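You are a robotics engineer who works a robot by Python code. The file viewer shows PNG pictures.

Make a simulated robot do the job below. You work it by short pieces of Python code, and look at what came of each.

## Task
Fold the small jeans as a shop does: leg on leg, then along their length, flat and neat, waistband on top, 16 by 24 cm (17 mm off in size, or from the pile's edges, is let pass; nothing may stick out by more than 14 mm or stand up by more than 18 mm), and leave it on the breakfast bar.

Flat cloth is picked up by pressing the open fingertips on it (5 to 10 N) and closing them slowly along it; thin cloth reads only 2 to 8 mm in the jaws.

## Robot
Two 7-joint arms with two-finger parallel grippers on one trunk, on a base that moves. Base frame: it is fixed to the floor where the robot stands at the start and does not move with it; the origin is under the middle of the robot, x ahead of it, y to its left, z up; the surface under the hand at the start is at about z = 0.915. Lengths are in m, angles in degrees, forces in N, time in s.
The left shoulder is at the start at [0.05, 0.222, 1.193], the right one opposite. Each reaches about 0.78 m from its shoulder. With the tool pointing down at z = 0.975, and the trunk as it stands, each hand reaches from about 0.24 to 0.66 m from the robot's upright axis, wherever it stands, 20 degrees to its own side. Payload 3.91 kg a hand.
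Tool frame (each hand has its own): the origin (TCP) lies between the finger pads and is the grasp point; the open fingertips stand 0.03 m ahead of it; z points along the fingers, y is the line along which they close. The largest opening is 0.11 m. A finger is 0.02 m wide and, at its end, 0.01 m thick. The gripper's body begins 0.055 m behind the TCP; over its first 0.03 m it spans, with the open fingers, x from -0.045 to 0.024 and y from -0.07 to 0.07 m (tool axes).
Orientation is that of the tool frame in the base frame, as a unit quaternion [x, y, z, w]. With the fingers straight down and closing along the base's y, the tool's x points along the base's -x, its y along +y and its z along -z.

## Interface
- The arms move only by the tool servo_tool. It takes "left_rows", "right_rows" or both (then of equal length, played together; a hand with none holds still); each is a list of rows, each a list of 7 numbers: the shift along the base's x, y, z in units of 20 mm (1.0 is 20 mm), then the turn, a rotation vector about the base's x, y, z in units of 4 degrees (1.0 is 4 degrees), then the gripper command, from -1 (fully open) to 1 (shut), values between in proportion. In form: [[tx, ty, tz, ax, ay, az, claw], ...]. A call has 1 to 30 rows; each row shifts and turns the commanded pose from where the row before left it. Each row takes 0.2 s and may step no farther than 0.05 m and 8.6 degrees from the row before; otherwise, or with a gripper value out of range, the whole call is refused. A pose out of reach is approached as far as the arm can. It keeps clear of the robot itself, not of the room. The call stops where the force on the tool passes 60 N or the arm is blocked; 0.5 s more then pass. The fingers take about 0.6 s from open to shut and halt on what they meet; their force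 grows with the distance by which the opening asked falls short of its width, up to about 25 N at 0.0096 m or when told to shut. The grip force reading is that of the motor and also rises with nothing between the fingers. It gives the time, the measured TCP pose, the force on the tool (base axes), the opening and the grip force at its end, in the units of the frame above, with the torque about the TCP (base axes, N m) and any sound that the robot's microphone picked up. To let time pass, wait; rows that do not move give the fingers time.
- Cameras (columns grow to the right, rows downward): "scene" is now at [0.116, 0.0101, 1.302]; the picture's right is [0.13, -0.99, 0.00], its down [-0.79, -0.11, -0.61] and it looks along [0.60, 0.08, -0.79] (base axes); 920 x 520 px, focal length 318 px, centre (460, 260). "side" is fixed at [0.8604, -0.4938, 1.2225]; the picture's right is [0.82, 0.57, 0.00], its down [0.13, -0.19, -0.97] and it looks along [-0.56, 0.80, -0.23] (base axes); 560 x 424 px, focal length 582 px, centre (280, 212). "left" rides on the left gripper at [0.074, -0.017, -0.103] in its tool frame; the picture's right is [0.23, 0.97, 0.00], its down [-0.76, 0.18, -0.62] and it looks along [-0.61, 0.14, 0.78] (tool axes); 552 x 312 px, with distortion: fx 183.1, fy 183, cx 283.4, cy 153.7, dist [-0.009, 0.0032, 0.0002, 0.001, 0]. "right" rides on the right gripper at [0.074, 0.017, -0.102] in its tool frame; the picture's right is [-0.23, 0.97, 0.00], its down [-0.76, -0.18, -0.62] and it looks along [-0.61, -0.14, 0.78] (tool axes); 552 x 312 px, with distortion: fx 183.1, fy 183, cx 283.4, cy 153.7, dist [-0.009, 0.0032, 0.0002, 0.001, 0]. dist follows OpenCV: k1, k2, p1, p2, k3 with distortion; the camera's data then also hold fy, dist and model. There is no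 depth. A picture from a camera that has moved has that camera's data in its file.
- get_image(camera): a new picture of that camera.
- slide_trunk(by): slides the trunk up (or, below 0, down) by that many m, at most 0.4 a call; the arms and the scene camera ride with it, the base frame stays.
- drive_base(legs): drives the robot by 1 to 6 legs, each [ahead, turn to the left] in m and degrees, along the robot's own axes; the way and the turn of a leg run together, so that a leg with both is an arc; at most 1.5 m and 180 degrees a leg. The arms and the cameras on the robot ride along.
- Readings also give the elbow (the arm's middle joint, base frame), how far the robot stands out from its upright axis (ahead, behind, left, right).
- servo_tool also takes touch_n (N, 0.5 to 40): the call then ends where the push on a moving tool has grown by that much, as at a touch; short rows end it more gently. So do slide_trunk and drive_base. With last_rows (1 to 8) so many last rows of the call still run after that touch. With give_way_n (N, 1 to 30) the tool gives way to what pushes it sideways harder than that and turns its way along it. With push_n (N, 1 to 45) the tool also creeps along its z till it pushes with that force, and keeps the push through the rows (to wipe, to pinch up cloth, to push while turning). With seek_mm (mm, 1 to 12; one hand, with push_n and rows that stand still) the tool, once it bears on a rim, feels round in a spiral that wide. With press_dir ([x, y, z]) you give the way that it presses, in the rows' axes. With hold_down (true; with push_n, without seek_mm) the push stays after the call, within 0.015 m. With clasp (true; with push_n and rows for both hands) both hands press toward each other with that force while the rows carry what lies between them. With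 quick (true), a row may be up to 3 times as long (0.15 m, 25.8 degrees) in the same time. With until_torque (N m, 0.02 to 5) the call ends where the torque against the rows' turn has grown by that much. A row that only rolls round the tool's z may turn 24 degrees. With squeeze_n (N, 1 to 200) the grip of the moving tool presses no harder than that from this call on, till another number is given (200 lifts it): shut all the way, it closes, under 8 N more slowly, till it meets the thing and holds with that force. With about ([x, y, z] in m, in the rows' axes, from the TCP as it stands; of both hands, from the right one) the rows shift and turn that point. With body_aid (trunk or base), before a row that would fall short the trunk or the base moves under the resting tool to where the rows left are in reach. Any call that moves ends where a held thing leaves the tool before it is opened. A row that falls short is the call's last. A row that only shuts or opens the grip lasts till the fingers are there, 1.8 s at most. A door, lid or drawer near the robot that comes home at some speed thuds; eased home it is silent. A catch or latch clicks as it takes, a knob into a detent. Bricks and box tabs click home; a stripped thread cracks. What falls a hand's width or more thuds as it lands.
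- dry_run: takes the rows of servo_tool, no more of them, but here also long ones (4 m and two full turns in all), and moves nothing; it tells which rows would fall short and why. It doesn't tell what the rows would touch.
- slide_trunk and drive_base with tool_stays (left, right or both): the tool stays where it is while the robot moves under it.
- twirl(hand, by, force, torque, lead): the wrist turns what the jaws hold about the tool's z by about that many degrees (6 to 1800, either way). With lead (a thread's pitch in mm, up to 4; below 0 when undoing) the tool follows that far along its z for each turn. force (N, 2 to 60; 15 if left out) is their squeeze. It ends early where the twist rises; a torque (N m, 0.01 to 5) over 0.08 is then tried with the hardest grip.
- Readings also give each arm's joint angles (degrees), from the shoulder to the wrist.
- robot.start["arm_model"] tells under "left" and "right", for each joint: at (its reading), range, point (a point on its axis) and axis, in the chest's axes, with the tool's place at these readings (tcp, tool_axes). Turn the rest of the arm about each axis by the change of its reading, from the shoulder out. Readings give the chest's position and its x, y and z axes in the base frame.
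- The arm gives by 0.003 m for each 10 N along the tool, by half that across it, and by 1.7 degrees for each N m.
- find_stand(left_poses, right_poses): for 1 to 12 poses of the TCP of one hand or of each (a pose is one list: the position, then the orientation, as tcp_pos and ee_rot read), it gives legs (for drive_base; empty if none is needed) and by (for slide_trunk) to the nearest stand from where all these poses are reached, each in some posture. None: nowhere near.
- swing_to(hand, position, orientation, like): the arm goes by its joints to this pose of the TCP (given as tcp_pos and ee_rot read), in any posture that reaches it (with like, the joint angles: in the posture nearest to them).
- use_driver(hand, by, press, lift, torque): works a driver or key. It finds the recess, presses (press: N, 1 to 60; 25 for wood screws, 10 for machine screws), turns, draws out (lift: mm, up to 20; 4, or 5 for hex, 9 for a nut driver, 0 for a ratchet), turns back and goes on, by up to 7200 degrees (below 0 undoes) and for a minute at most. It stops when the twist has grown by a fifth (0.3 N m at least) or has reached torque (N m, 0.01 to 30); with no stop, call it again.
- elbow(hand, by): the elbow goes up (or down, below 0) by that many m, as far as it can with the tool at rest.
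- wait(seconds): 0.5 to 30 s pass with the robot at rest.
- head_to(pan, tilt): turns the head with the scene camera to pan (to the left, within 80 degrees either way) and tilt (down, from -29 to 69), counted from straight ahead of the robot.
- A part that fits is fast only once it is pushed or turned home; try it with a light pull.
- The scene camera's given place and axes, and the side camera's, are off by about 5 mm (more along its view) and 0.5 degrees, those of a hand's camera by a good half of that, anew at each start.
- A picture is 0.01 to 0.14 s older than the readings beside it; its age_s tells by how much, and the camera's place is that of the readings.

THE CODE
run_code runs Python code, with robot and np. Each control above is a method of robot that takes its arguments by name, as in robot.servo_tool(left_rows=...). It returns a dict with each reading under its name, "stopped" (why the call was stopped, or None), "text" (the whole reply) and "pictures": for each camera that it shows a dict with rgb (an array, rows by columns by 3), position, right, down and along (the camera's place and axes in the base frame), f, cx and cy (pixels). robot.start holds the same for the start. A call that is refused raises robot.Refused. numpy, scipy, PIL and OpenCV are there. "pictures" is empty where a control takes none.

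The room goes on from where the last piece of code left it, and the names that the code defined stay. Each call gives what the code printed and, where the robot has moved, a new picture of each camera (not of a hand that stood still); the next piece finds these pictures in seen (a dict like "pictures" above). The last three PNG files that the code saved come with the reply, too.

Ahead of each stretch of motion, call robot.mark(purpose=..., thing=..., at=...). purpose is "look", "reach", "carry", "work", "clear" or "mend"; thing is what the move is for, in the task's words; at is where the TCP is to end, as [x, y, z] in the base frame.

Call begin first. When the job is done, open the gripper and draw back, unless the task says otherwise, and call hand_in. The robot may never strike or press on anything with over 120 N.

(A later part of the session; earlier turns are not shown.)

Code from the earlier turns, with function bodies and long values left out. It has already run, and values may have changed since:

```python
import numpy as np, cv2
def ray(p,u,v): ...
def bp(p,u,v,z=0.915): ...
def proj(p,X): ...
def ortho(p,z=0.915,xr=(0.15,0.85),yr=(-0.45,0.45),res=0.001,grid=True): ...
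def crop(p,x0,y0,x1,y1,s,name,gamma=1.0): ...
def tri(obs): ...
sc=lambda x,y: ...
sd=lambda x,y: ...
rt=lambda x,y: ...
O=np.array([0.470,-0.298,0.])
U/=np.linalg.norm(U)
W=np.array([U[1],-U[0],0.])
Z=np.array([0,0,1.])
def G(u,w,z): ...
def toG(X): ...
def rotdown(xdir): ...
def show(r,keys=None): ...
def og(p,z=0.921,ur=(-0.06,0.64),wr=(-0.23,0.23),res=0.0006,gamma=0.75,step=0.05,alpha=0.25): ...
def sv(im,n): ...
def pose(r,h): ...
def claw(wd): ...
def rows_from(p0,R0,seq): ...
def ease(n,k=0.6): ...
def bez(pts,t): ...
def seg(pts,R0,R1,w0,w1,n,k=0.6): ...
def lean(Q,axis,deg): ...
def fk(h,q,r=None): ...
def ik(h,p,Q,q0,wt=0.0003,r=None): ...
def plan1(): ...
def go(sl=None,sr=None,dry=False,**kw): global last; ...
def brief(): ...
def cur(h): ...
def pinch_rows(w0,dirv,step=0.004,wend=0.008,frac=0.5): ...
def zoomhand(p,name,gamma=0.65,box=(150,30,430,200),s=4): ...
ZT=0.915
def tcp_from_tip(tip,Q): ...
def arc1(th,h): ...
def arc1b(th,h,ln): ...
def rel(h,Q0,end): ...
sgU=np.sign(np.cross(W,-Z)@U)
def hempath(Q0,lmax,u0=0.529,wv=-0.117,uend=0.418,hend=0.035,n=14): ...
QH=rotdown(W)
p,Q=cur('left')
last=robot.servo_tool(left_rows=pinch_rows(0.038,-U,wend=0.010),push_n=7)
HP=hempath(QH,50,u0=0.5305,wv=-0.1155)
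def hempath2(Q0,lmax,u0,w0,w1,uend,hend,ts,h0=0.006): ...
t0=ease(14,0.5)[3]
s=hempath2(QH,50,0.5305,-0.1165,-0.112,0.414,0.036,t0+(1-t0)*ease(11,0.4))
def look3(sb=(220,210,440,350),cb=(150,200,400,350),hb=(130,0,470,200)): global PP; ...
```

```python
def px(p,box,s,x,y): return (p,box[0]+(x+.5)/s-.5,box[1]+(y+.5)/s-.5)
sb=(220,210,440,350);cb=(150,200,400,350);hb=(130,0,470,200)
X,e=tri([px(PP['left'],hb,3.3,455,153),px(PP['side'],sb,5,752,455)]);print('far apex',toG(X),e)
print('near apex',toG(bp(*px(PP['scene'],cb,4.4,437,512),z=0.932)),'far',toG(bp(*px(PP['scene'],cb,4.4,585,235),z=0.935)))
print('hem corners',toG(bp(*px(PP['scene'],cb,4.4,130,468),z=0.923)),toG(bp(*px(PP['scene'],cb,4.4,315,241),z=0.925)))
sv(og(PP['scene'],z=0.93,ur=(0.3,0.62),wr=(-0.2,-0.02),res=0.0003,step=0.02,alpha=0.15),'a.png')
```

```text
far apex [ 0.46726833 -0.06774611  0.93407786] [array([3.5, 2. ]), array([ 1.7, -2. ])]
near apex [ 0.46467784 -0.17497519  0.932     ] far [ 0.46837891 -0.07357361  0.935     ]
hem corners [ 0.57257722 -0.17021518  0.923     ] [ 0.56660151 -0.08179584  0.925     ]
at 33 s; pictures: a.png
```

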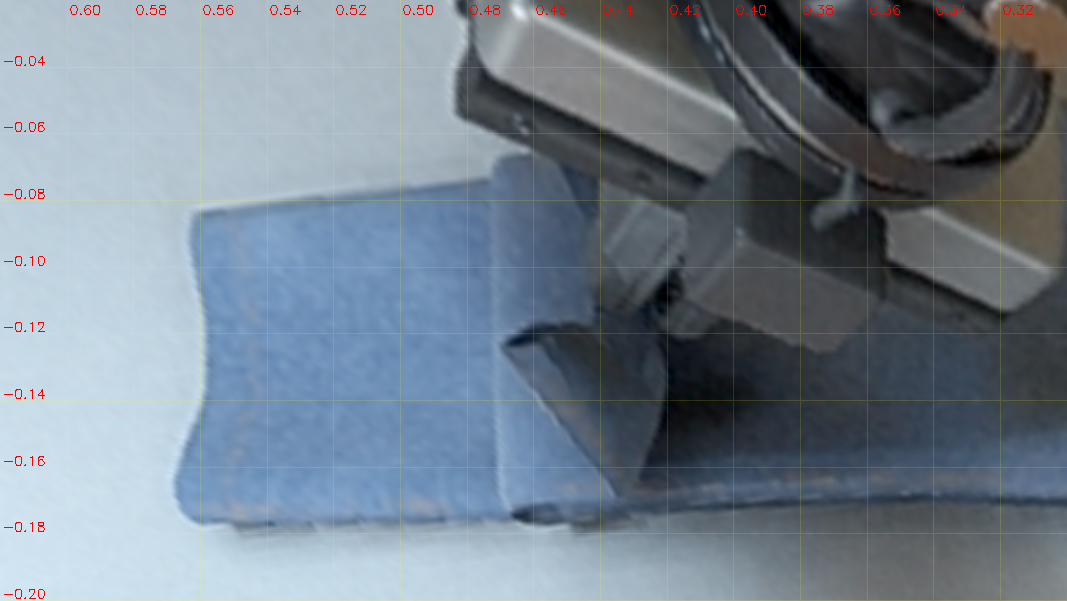

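```python
def release_lean(sign,pre,back=0.05):
    # sign: -1 slides out toward the waist, +1 toward the hems
    p,Q=cur('left'); y=Q.as_matrix()[:,1]; y=y*np.sign(y[2])
    p=p+pre; s=[(p,Q,1.0)]
    for wd in(0.014,0.024,0.032):
        s.append((p+y*(wd-0.006)/2,Q,claw(wd)))
    b=s[-1][0]
    for k in (0.2,0.5,0.8):
        s.append((b+k*back*sign*U+0.012*k*k*Z,Q,claw(0.032+0.006*k)))
    return s
s=release_lean(-1,-0.007*U+0.003*W)
b=s[-1][0]
s+=seg([b,b-0.03*U+0.05*Z,G(0.47,-0.116,1.07),G(0.544,-0.116,1.04),G(0.544,-0.116,0.985)],s[-1][1],QH,0.038,0.038,12,0.5)
tx=go(s,dry=True);print(tx)
robot.mark(purpose="reach",thing="small jeans",at=list(s[-1][0]))
if 'short' not in tx: go(s); look3()
```

```text
every row is in reach
t 37.6 stopped None
  left [ 0.5445 -0.1167  0.9851] F [-0.1, -0.3, -0.6] wd 0.0378 gf 0.2
  right [-0.2097 -0.1102  1.0996] F [-1.4, -0.1, 0.2] wd 0.0454 gf 0.0
at 38 s; pictures: scene, left, side, left.png, a.png, b.png
```

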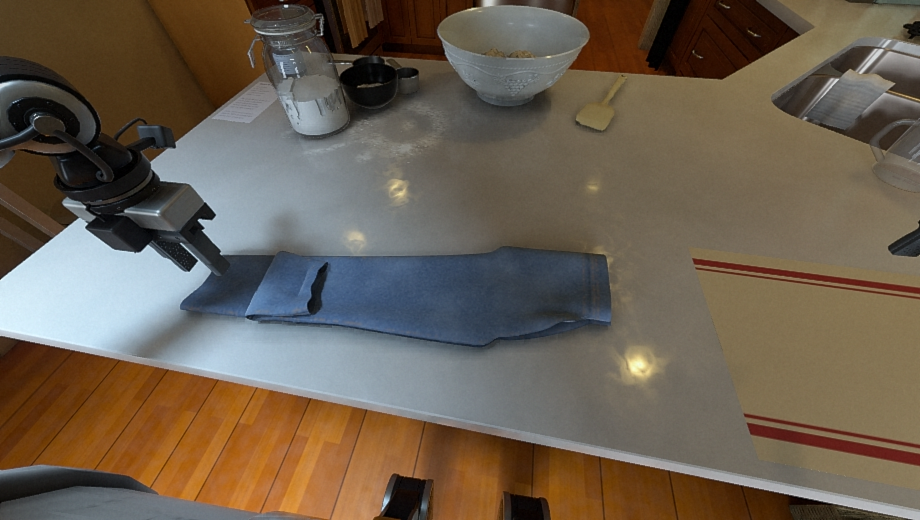

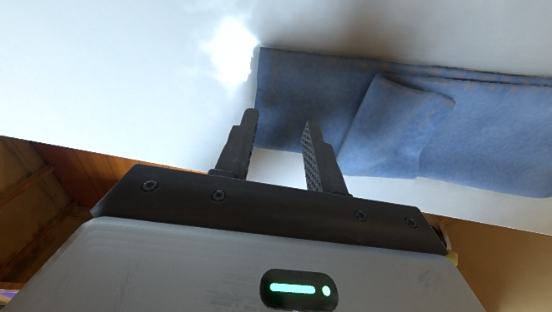

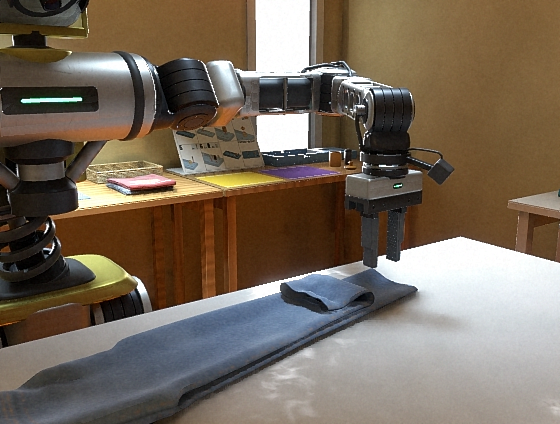

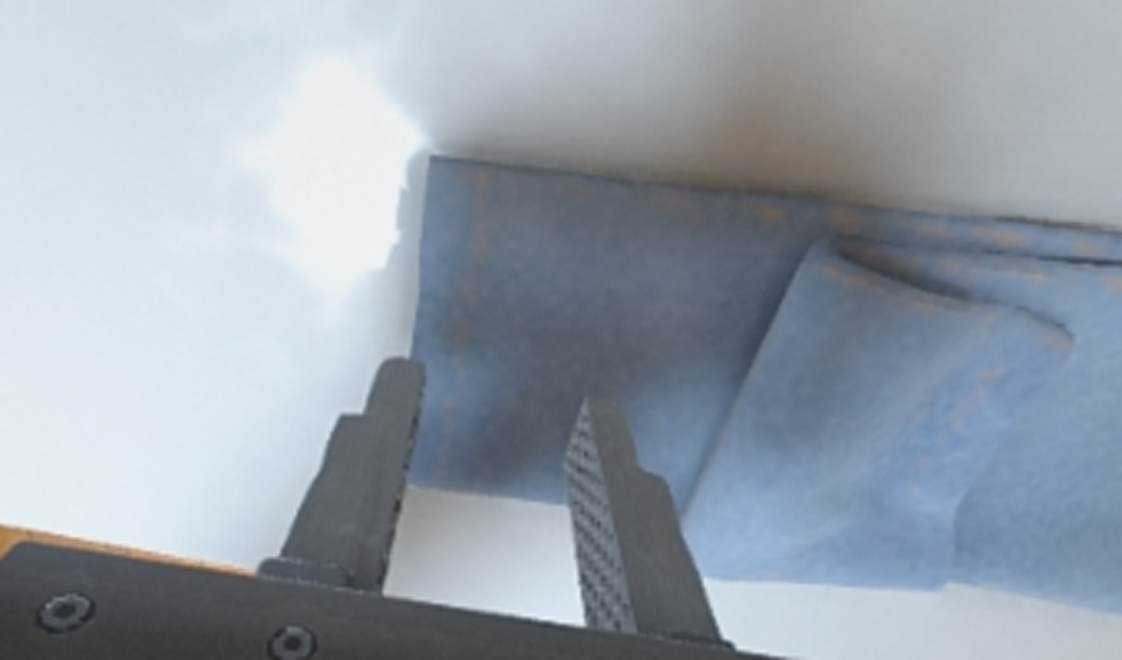

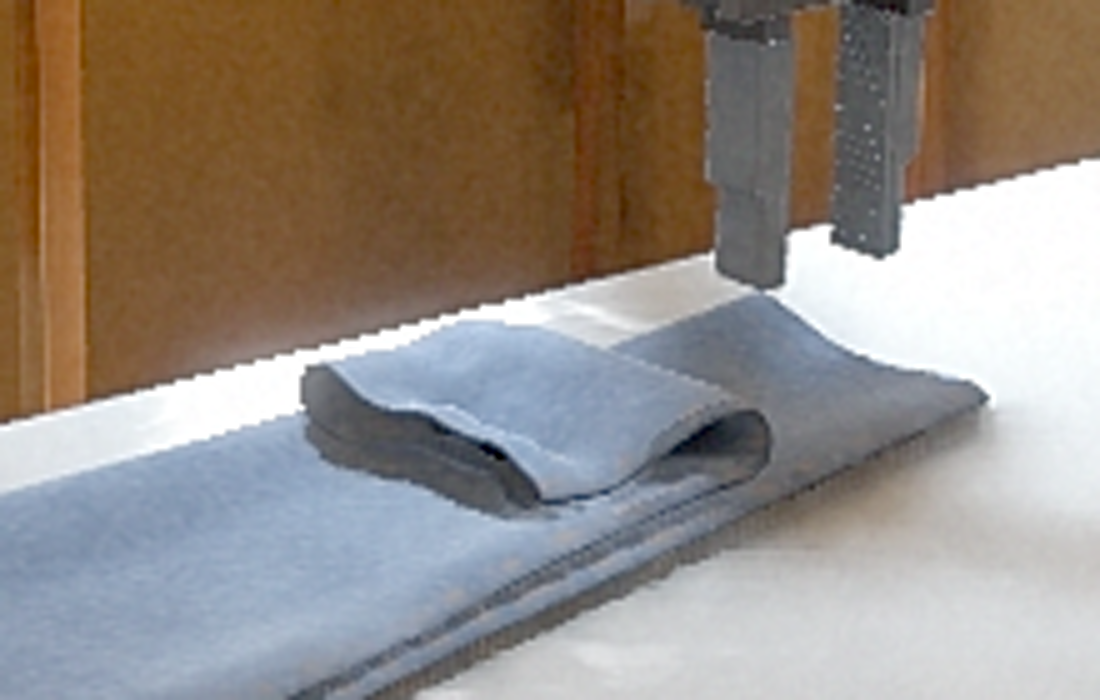

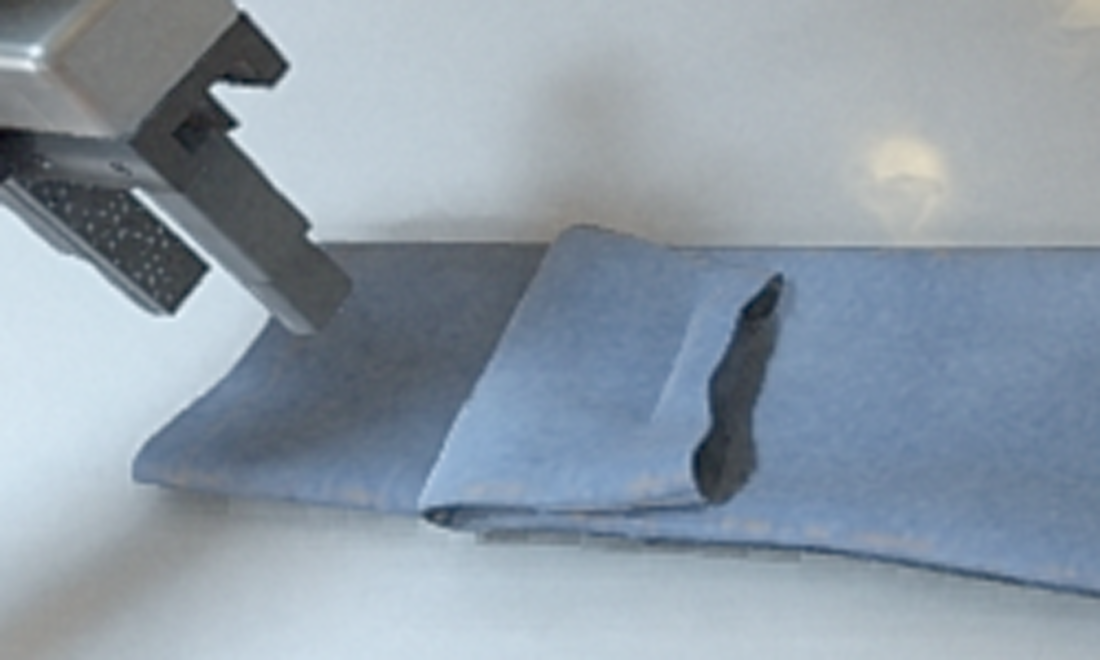

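```python
X,e=tri([px(PP['left'],hb,3.3,822,243),px(PP['side'],sb,5,768,430)]);print('far apex',toG(X),e)
X,e=tri([px(PP['left'],hb,3.3,1072,340),px(PP['side'],sb,5,540,502),px(PP['scene'],cb,4.4,781,274)]);print('hem far corner',toG(X),e)
X,e=tri([px(PP['side'],sb,5,320,364),px(PP['scene'],cb,4.4,694,458)]);print('hem near top',toG(X),e)
X,e=tri([px(PP['side'],sb,5,302,400),px(PP['scene'],cb,4.4,715,502)]);print('hem near side',toG(X),e)
print('near apex',toG(bp(*px(PP['scene'],cb,4.4,420,510),z=0.934)))
sv(og(PP['scene'],z=0.93,ur=(0.3,0.62),wr=(-0.2,-0.02),res=0.0003,step=0.02,alpha=0.15),'a.png')
sv(og(PP['left'],z=0.92,ur=(0.3,0.62),wr=(-0.2,-0.02),res=0.0003,step=0.02,alpha=0.15),'b.png')
```

```text
far apex [ 0.47611249 -0.06892104  0.93411098] [array([0.9, 4.5]), array([2.4, 1.2])]
hem far corner [ 0.39868746 -0.07619554  0.93218829] [array([-1.8,  2.7]), array([1.3, 0.4]), array([ 1. , -0.6])]
hem near top [ 0.38805684 -0.15543859  0.94919202] [array([ 0.1, -0.1]), array([0.1, 0.1])]
hem near side [ 0.38515192 -0.16151591  0.93673448] [array([-0.7,  0.6]), array([-0.9, -0.7])]
near apex [ 0.46922443 -0.17533125  0.934     ]
at 38 s; pictures: a.png, b.png
```

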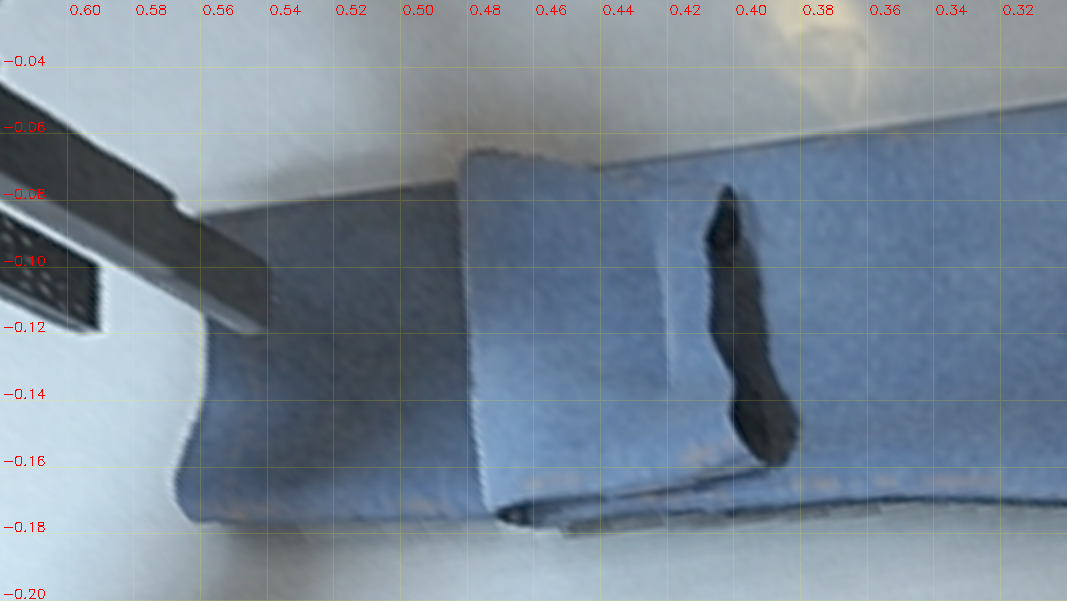

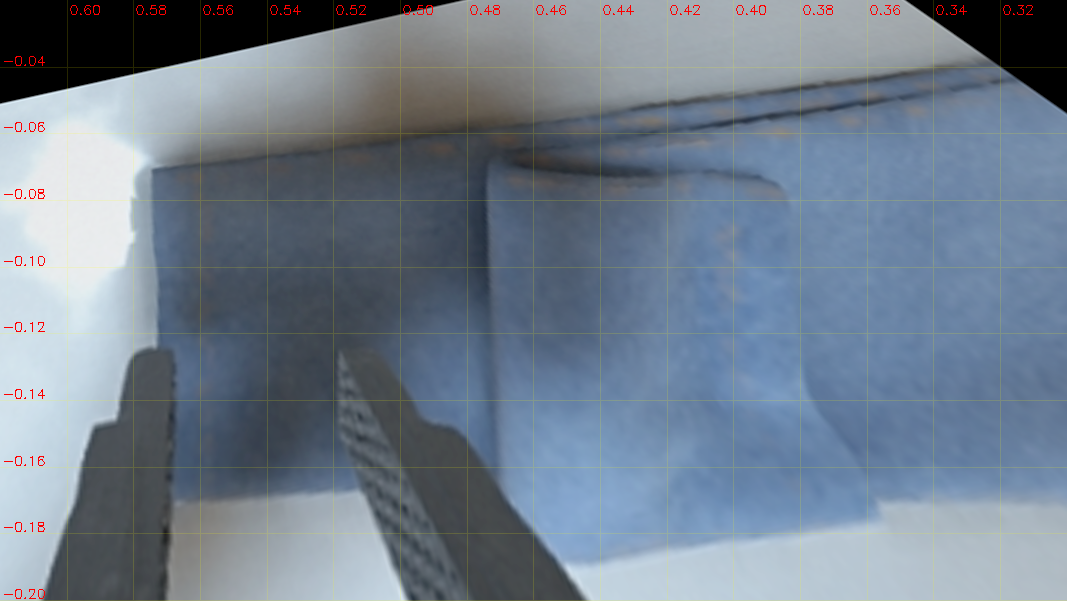

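```python
robot.mark(purpose="reach",thing="small jeans",at=list(G(0.547,-0.117,0.948)))
p,Q=cur('left'); go(seg([p,G(0.547,-0.117,0.953)],Q,QH,0.038,0.038,3))
last=robot.servo_tool(left_rows=[[0,0,0,0,0,0,claw(0.038)]]*5,push_n=7); brief()
assert last['left_wrist_force'][2]>4
robot.mark(purpose="work",thing="small jeans",at=list(G(0.533,-0.117,0.948)))
last=robot.servo_tool(left_rows=pinch_rows(0.038,-U,wend=0.010),push_n=7); brief()
if last['left_width']>0.0035:
    u0=toG(last['left_tcp_pos'])[0]
    s=hempath2(QH,50,u0,-0.117,-0.112,0.410,0.043,ease(14,0.5),h0=0.003)
    robot.mark(purpose="work",thing="small jeans",at=list(s[-1][0]))
    go(s)
look3()
```

```text
t 38.6 stopped None
  left [ 0.5467 -0.1168  0.953 ] F [-1.4, -0.4, -0.2] wd 0.0378 gf 0.1
  right [-0.2096 -0.1102  1.0996] F [-1.4, 0.0, 0.2] wd 0.0454 gf 0.2
t 39.7 stopped None
  left [ 0.5465 -0.1166  0.9484] F [-0.6, -0.1, 8.6] wd 0.0378 gf 0.0
  right [-0.21   -0.1106  1.0993] F [-1.3, -0.1, 0.1] wd 0.0454 gf 0.1
t 41.9 stopped None
  left [ 0.5333 -0.1158  0.9485] F [1.7, 1.8, 6.7] wd 0.0064 gf 14.2
  right [-0.2099 -0.1105  1.0995] F [0.3, -0.3, -0.7] wd 0.0454 gf 0.1
t 45.2 stopped None
  left [ 0.3866 -0.1133  0.9746] F [-0.2, -2.6, 0.0] wd 0.0051 gf 25.4
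  right [-0.2095 -0.1102  1.0996] F [0.8, 0.6, -0.3] wd 0.0454 gf 0.1
at 46 s; pictures: scene, left, side, left.png, a.png, b.png
```

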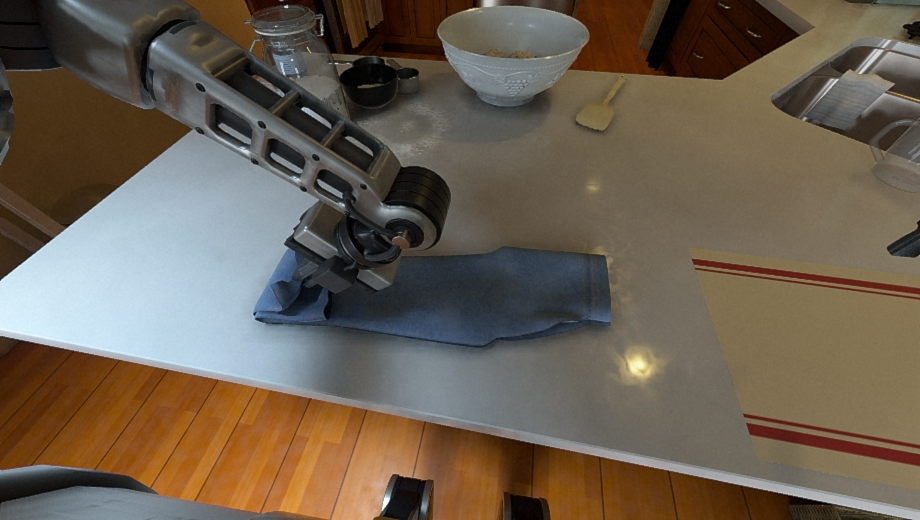

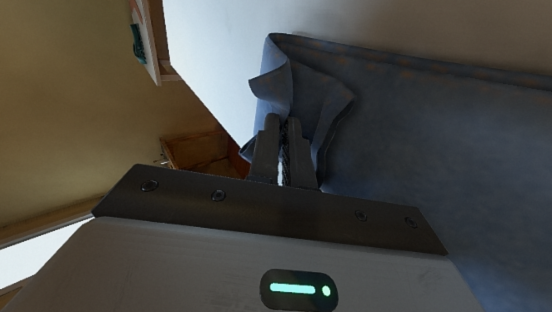

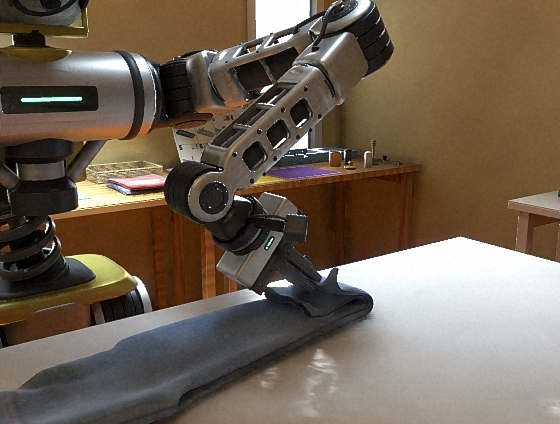

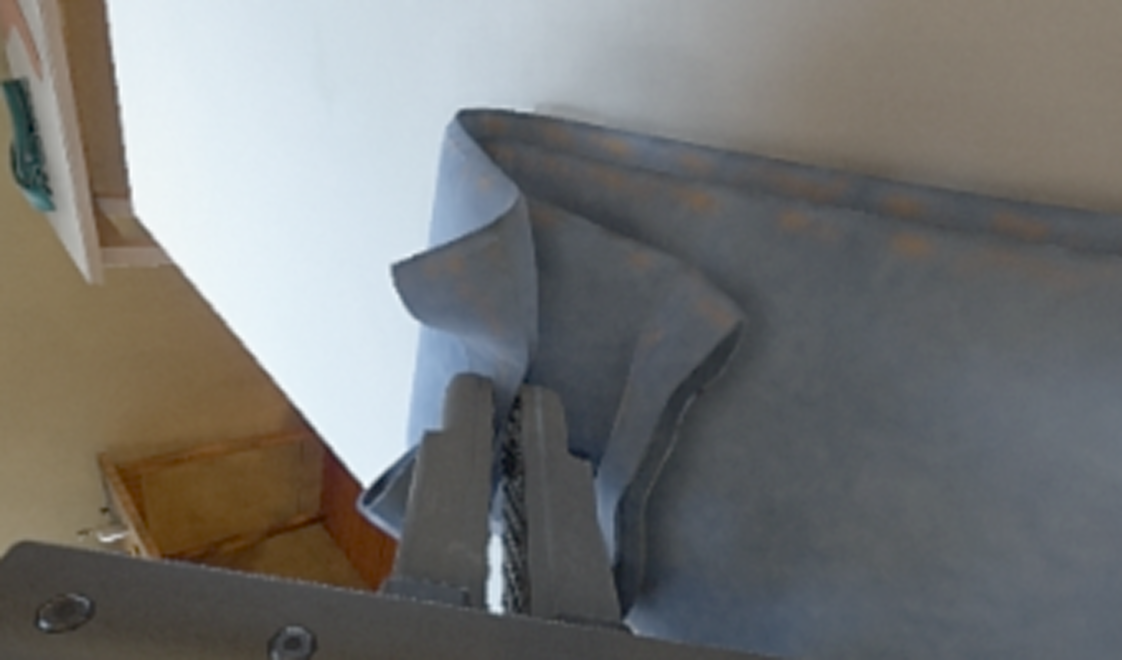

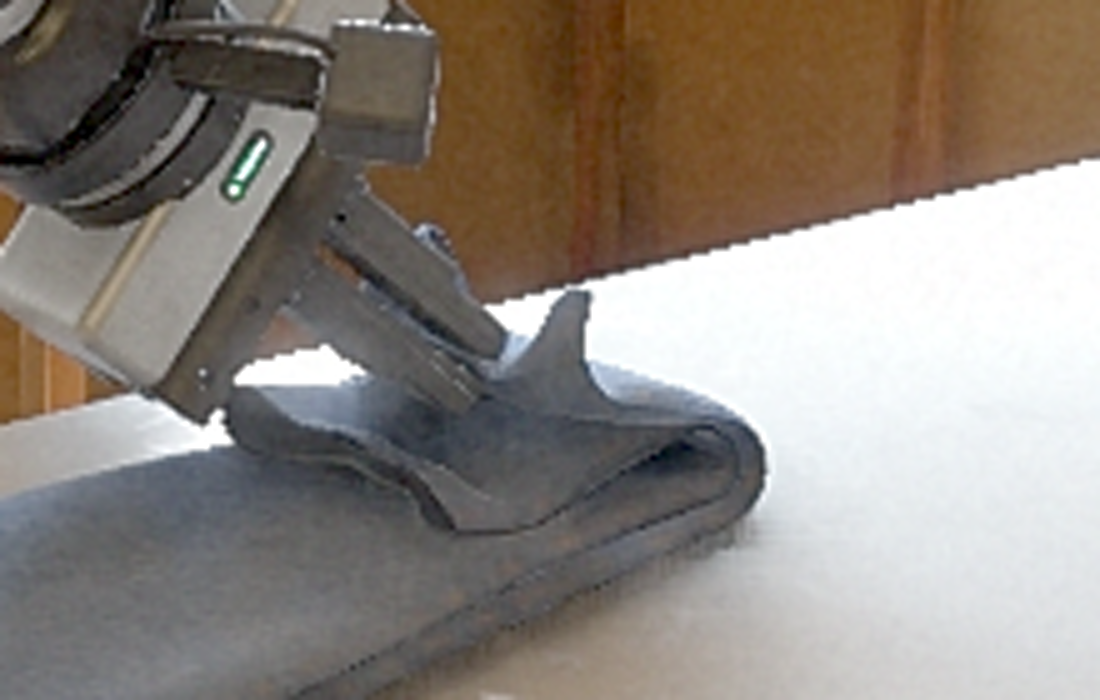

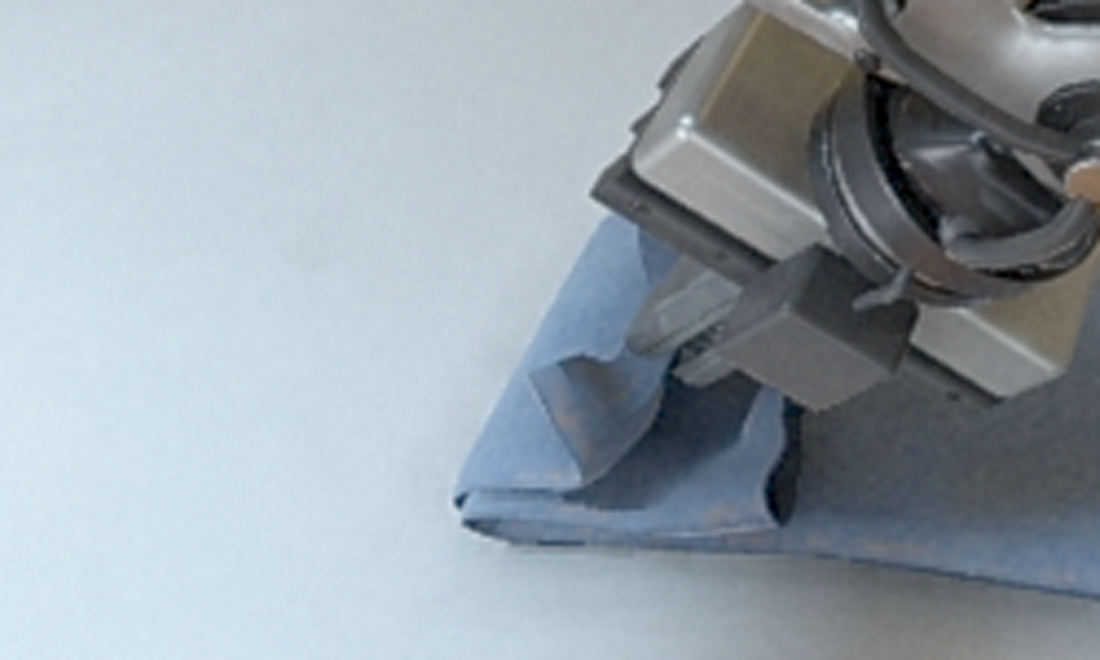

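```python
X,e=tri([px(PP['left'],hb,3.3,458,116),px(PP['side'],sb,5,762,460)]);print('far apex',toG(X),e)
print('near apex',toG(bp(*px(PP['scene'],cb,4.4,455,497),z=0.932)))
sv(og(PP['scene'],z=0.93,ur=(0.2,0.52),wr=(-0.2,-0.02),res=0.0003,step=0.02,alpha=0.15),'a.png')
```

```text
far apex [ 0.46528211 -0.06168498  0.93587133] [array([4.5, 2.5]), array([ 2. , -2.6])]
near apex [ 0.46371091 -0.16873503  0.932     ]
at 46 s; pictures: a.png
```

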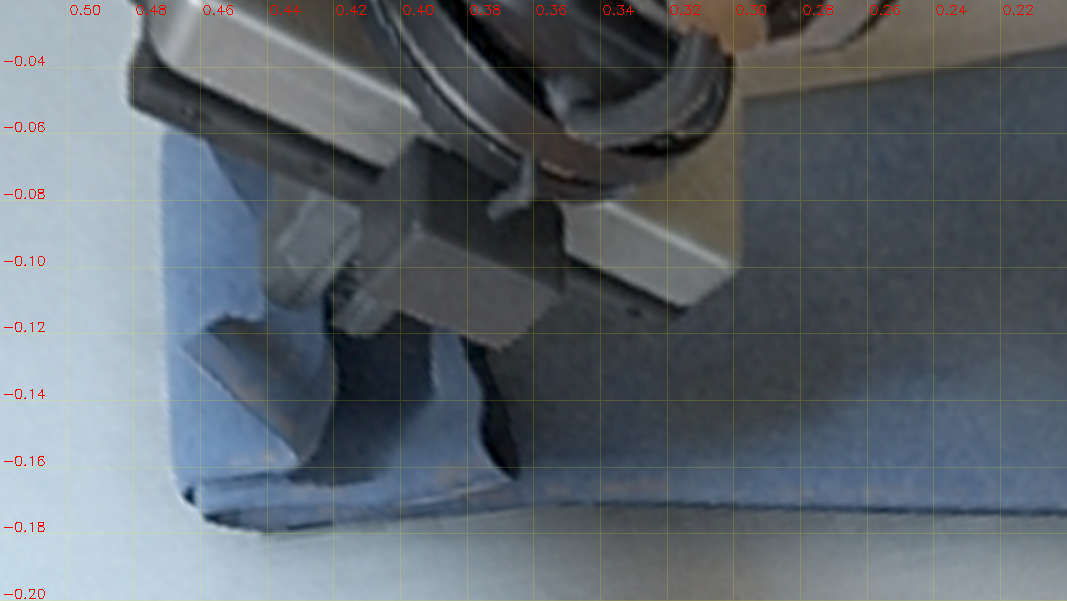

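```python
s=release_lean(-1,-0.012*U-0.002*Z)
b=s[-1][0]
s+=seg([b,b-0.025*U+0.02*Z,G(0.30,-0.11,1.03)],s[-1][1],lean(QH,W,25),0.038,0.04,5,0.5)
tx=go(s,dry=True);print(tx)
robot.mark(purpose="clear",thing="small jeans",at=list(s[-1][0]))
if 'short' not in tx: go(s); look3()
```

```text
every row is in reach
t 49.3 stopped None
  left [ 0.2998 -0.1097  1.0303] F [-0.4, 1.9, -1.4] wd 0.041 gf 0.0
  right [-0.2098 -0.1102  1.0994] F [-0.2, -0.1, -0.3] wd 0.0454 gf 0.0
at 49 s; pictures: scene, left, side, left.png, a.png, b.png
```

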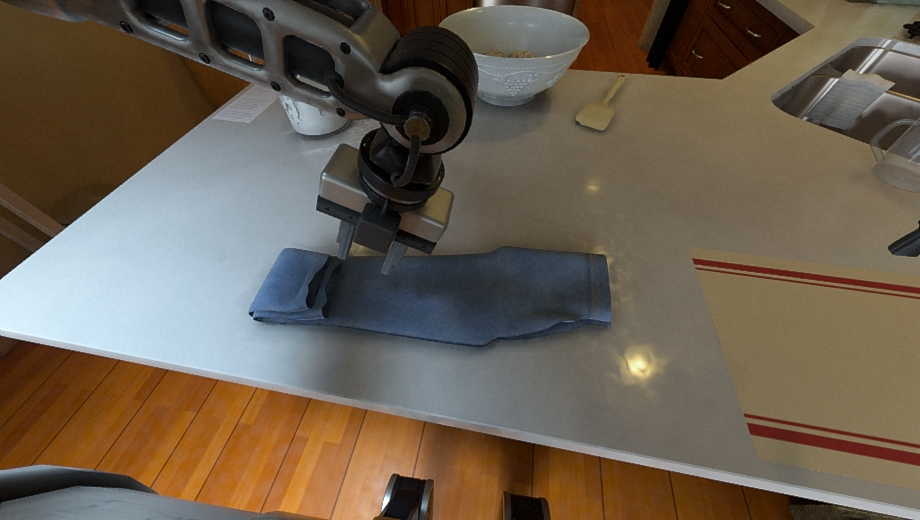

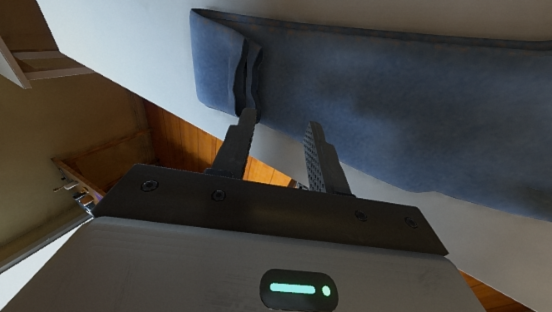

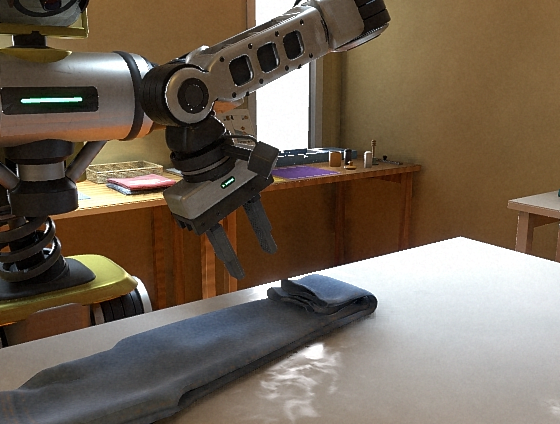

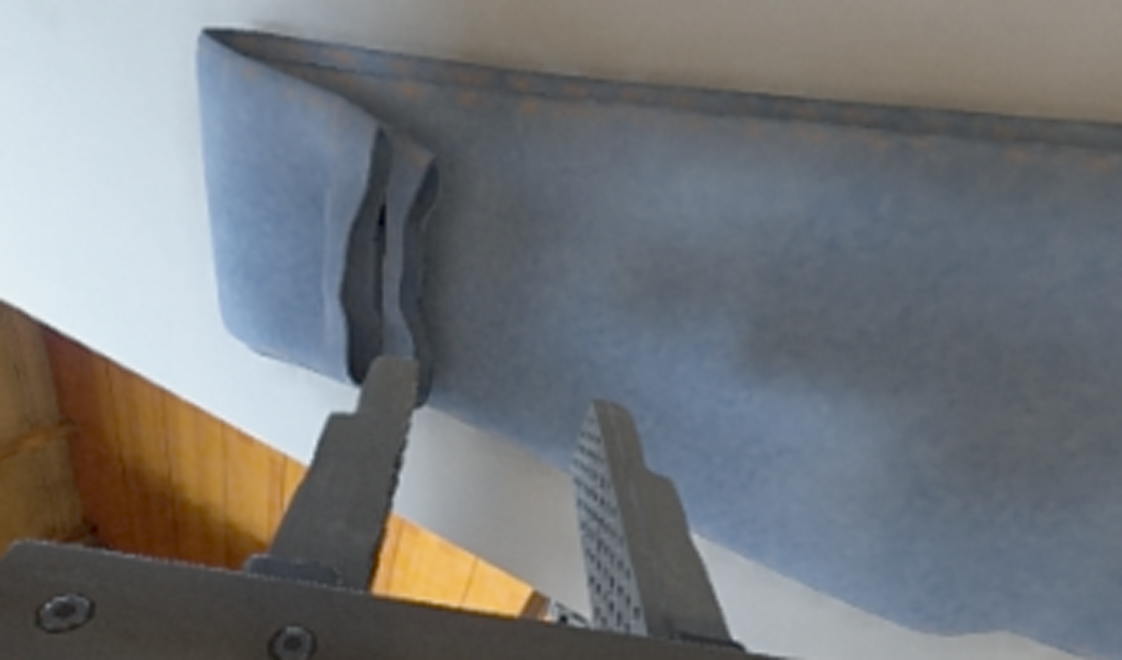

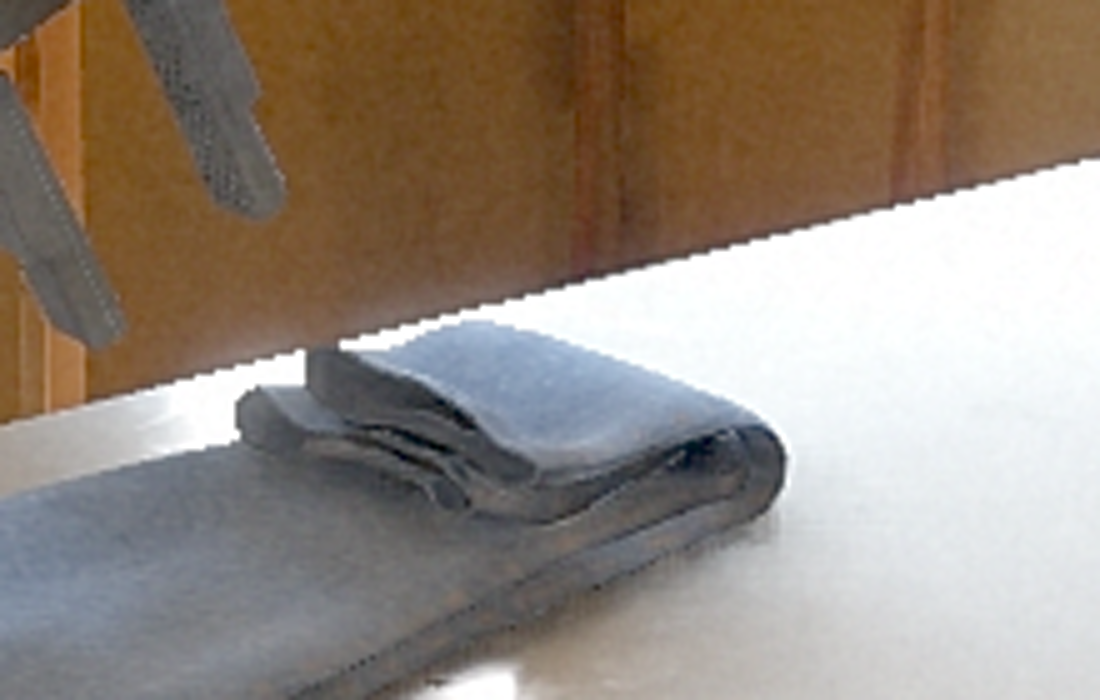

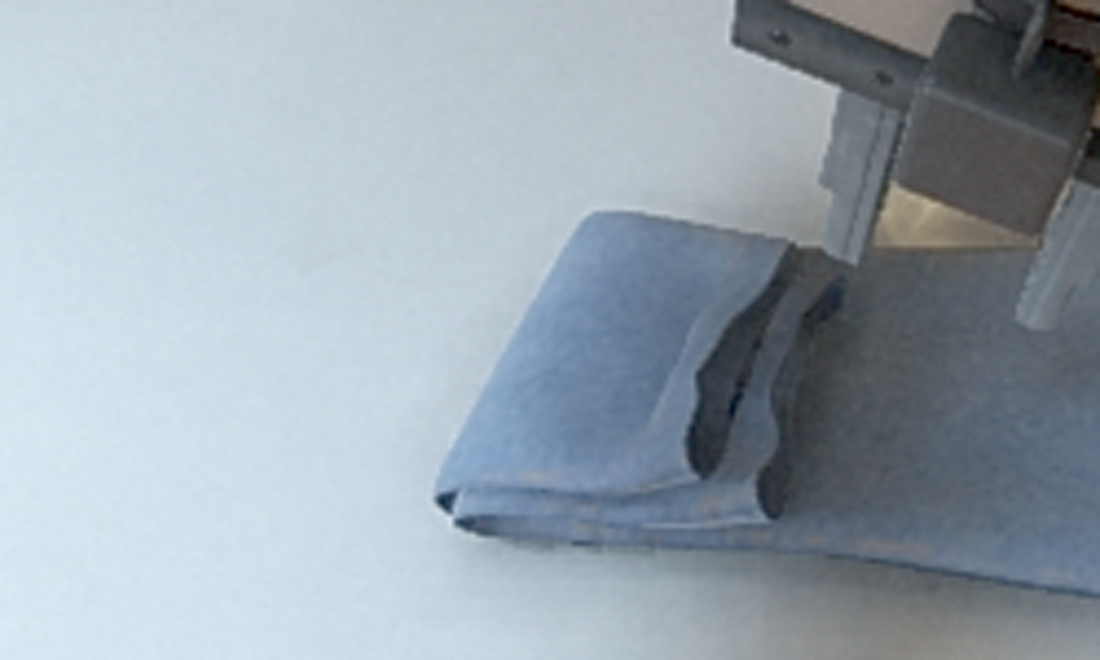

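```python
X,e=tri([px(PP['left'],hb,3.3,203,35),px(PP['side'],sb,5,783,462)]);print('far apex',toG(X),e)
print('near apex',toG(bp(*px(PP['scene'],cb,4.4,436,495),z=0.932)))
X,e=tri([px(PP['left'],hb,3.3,381,128),px(PP['side'],sb,5,535,472),px(PP['scene'],cb,4.4,794,243)]);print('outer hem far corner',toG(X),e)
X,e=tri([px(PP['side'],sb,5,325,350),px(PP['scene'],cb,4.4,686,436)]);print('outer hem near top',toG(X),e)
X,e=tri([px(PP['side'],sb,5,255,392),px(PP['scene'],cb,4.4,757,485)]);print('inner hem near top',toG(X),e)
def onplane(p,u,v,n,c):
    d=ray(p,u,v);o=np.array(p['position']);return toG(o+d*((c-(o-O)@n)/(d@n)))
for xy in((735,422),(740,520),(783,462),(600,575),(600,545)): print(xy,onplane(*px(PP['side'],sb,5,*xy),W,-0.06))
print(onplane(*px(PP['side'],sb,5,480,323),W,-0.155))
sv(og(PP['scene'],z=0.925,ur=(-0.04,0.52),wr=(-0.2,0.03),res=0.0005,step=0.02,alpha=0.15),'a.png')
```

```text
far apex [ 0.4740151  -0.06193939  0.93225688] [array([3.5, 2.2]), array([ 2.2, -2. ])]
near apex [ 0.46879219 -0.16920396  0.932     ]
outer hem far corner [ 0.39341773 -0.07106084  0.94389213] [array([1.6, 3.6]), array([ 2.1, -0. ]), array([ 0.2, -0.9])]
outer hem near top [ 0.38848314 -0.15235867  0.95479651] [array([ 0.8, -0.7]), array([0.8, 0.7])]
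inner hem near top [ 0.36903347 -0.15913078  0.94457747] [array([ 0.2, -0.2]), array([0.2, 0.1])]
(735, 422) [ 0.44916735 -0.06        0.94730733]
(740, 520) [ 0.45237962 -0.06        0.91939037]
(783, 462) [ 0.46788864 -0.06        0.93167331]
(600, 575) [ 0.40244884 -0.06        0.9176788 ]
(600, 545) [ 0.40218657 -0.06        0.92582298]
[ 0.44492182 -0.155       0.94871941]
at 49 s; pictures: a.png
```

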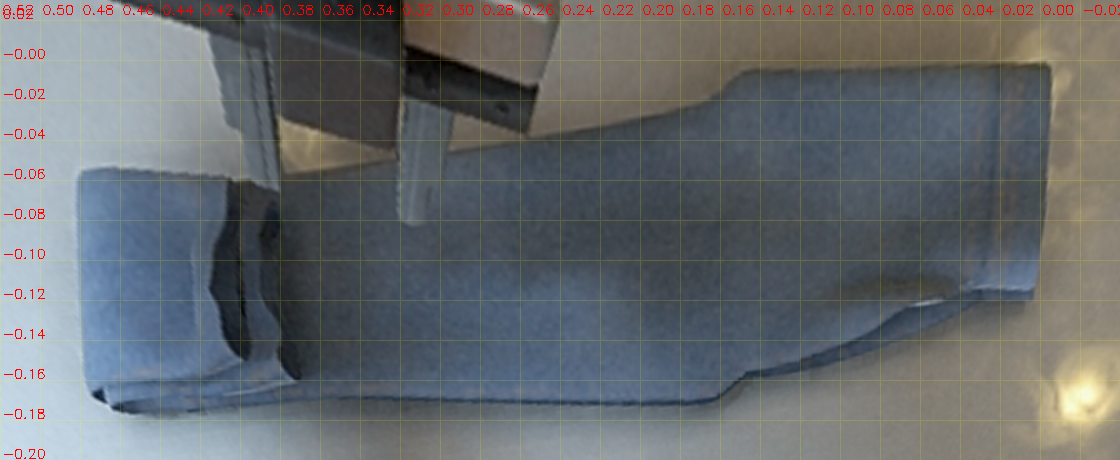

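```python
def waist_pose(ui,wv,h,th,wd):
    # inner fingertip's pad edge at (ui,wv,h); lean th puts the outer finger lower
    Q=lean(QH,W,th); y=Q.as_matrix()[:,1]; y=y*np.sign(y@U)
    return (tcp_from_tip(G(ui,wv,ZT+h)-y*wd/2,Q),Q,claw(wd))
hp=waist_pose(0.046,-0.062,0.04,5,0.052)
p,Q=cur('left'); s=seg([p,G(0.12,-0.07,1.05),hp[0]+0.03*Z,hp[0]],Q,hp[1],0.041,0.052,11,0.6)
def waistpath(u0,w0,w1,uend,hend,l0,l1,ts,h0=0.006):
    out=[];uc=(u0+uend)/2;a=(uend-u0)/2
    for t in ts:
        ang=np.pi*t; wv=w0+(w1-w0)*t
        tip=G(uc-a*np.cos(ang)*(0.85+0.15*abs(np.cos(ang))),wv,ZT+h0+(hend-h0)*t+0.125*np.sin(ang))
        Q=lean(QH,W,l0+(l1-l0)*np.clip((t-0.15)/0.75,0,1)); out.append((tcp_from_tip(tip,Q),Q,1.0))
    return out
print(go(s+[waist_pose(0.046,-0.062,0.006,5,0.052),waist_pose(0.046,-0.062,0.006,10,0.012)]+waistpath(0.04,-0.062,-0.064,0.404,0.05,10,-50,ease(16)),dry=True))
robot.mark(purpose="reach",thing="small jeans",at=list(hp[0]))
go(s)
PP={c:robot.get_image(camera=c)['pictures'][c] for c in('left','scene','side')}
sv(og(PP['left'],z=0.921,ur=(-0.04,0.14),wr=(-0.14,0.02),res=0.0002,step=0.01,alpha=0.12,gamma=0.6),'a.png')
crop(PP['left'],*hb,3.3,'left.png',0.6)
```

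```text
every row is in reach
t 52.0 stopped None
  left [ 0.0177 -0.0623  0.9825] F [0.5, 0.3, 0.7] wd 0.0509 gf 0.0
  right [-0.2095 -0.1102  1.0996] F [1.4, -0.8, 0.2] wd 0.0454 gf 0.1
at 52 s; pictures: scene, left, side, a.png, left.png
```

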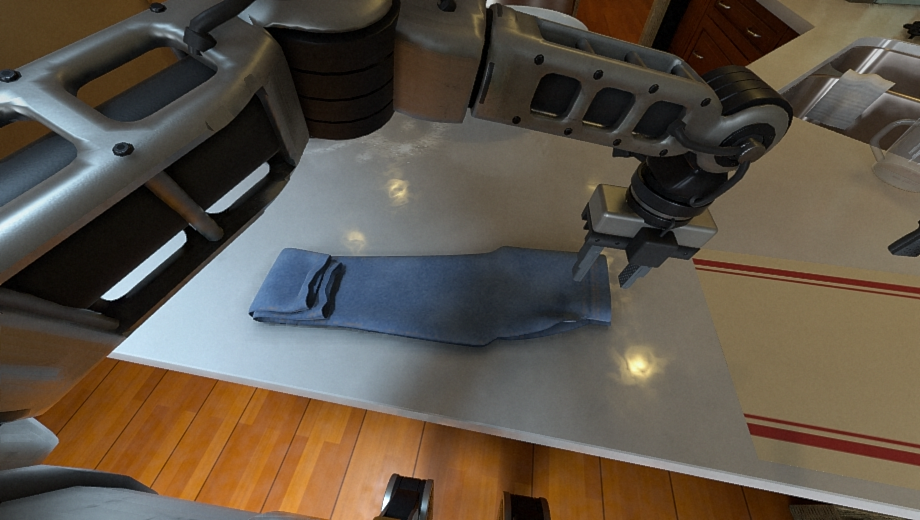

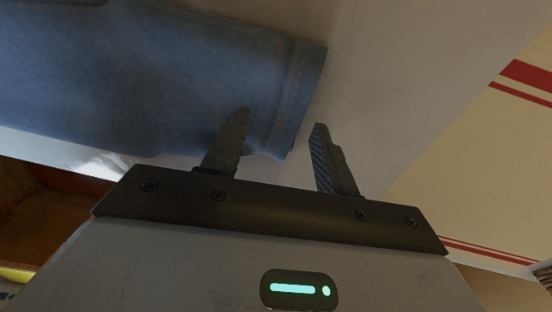

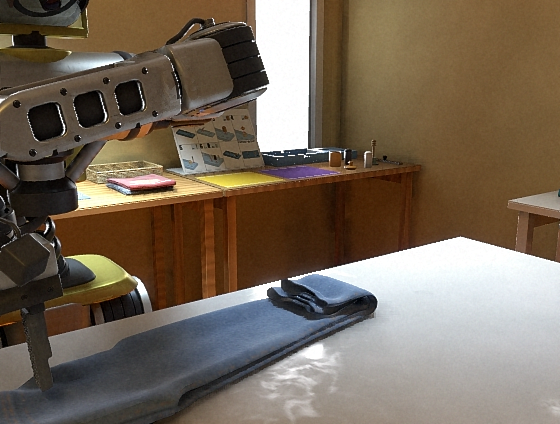

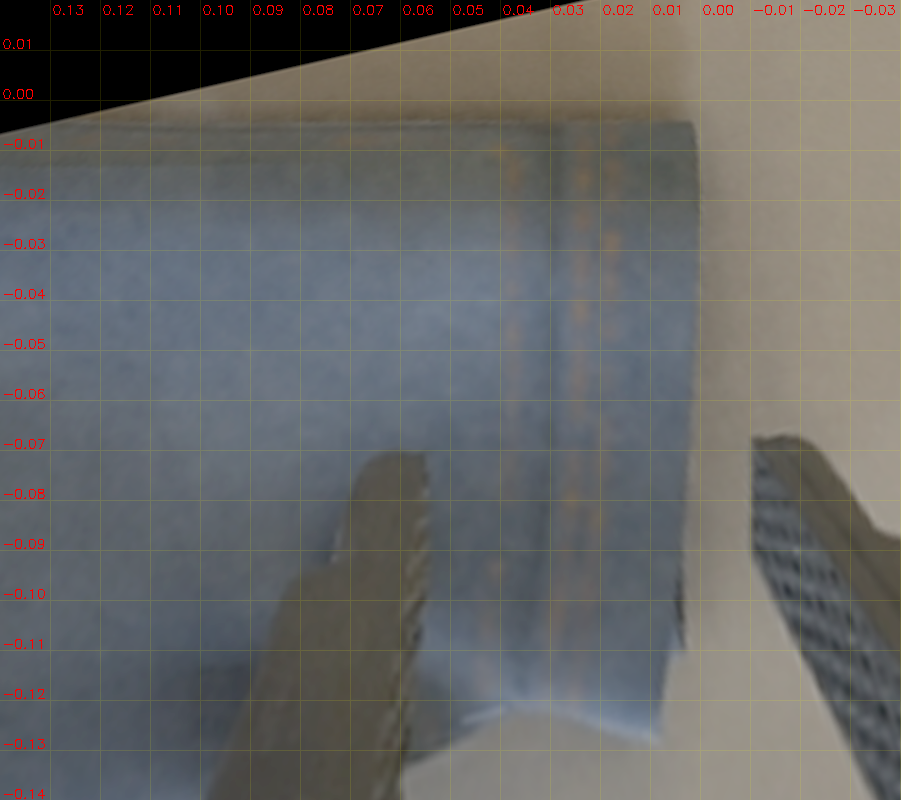

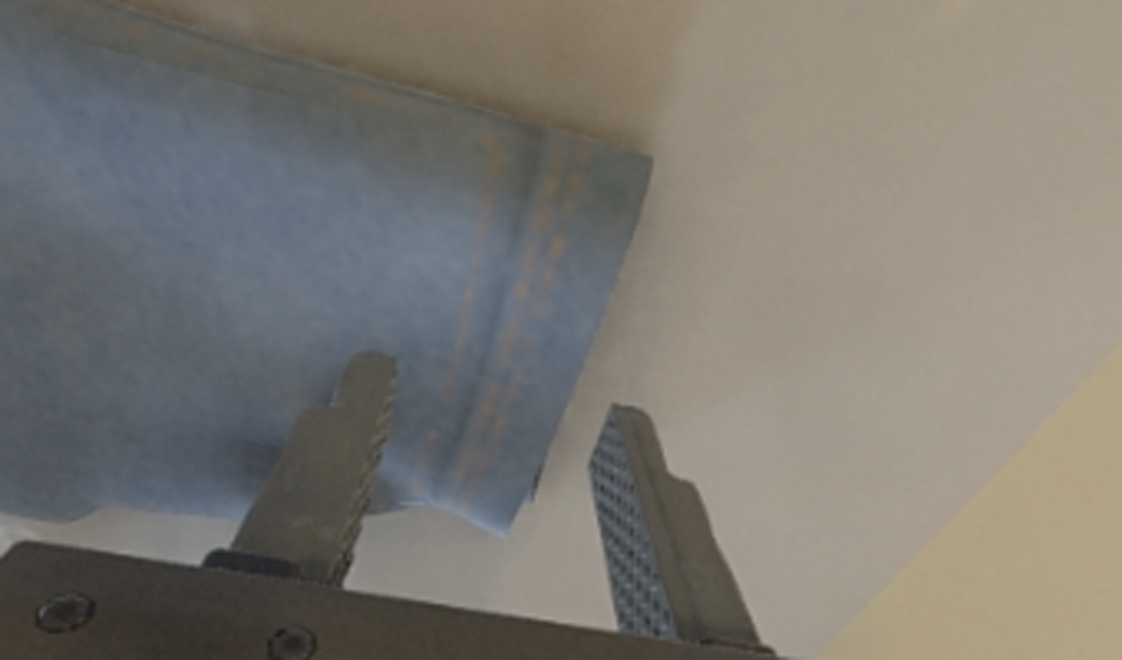

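```python
UI=0.049; WV=-0.062
tp=waist_pose(UI,WV,0.012,5,0.051)
robot.mark(purpose="reach",thing="small jeans",at=list(waist_pose(UI,WV,0.006,5,0.051)[0]))
p,Q=cur('left'); go(seg([p,tp[0]],Q,tp[1],0.051,0.051,3))
last=robot.servo_tool(left_rows=[[0,0,0,0,0,0,claw(0.051)]]*5,push_n=7); brief()
p,Q=cur('left'); y=Q.as_matrix()[:,1]; y=y*np.sign(y@U); tip=p+0.03*Q.as_matrix()[:,2]
print('inner',toG(tip+y*0.0255),'outer',toG(tip-y*0.0255),toG(tip-y*0.0335),last['left_ft_torque'])
assert last['left_wrist_force'][2]>4
sq=[waist_pose(UI,WV,0.006,min(10,np.degrees(np.arcsin(0.0052/(wd+0.008)))),wd) for wd in np.arange(0.047,0.0105,-0.004)]
st=waist_pose(UI,WV,0.006,5,0.051)
rows=rows_from(st[0],st[1],sq)+[[0,0,0,0,0,0,1.0]]*2
robot.mark(purpose="work",thing="small jeans",at=list(sq[-1][0]))
last=robot.servo_tool(left_rows=rows,push_n=7); brief()
look3(sb=(0,300,200,424),cb=(480,200,700,350))
```

```text
t 53.0 stopped None
  left [ 0.0212 -0.0616  0.9548] F [-1.3, -0.7, 0.8] wd 0.0509 gf 0.0
  right [-0.2096 -0.1102  1.0996] F [1.4, -0.9, 0.3] wd 0.0454 gf 0.1
t 54.2 stopped None
  left [ 0.0212 -0.0615  0.9483] F [-1.1, -1.5, 6.6] wd 0.0512 gf 0.1
  right [-0.2096 -0.1105  1.0998] F [1.4, -0.7, 0.2] wd 0.0454 gf 0.0
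inner [ 0.04919112 -0.06159281  0.92057823] outer [-0.00162371 -0.06142848  0.91623936] [-0.00959466 -0.0614027   0.91555875] [0.04, -0.19, 0.11]
t 57.2 stopped None
  left [ 0.0386 -0.0622  0.9484] F [0.3, -2.1, 7.0] wd 0.0128 gf 22.6
  right [-0.2096 -0.1106  1.0997] F [0.9, -1.3, -0.6] wd 0.0454 gf 0.1
at 58 s; pictures: scene, left, side, left.png, a.png, b.png
```

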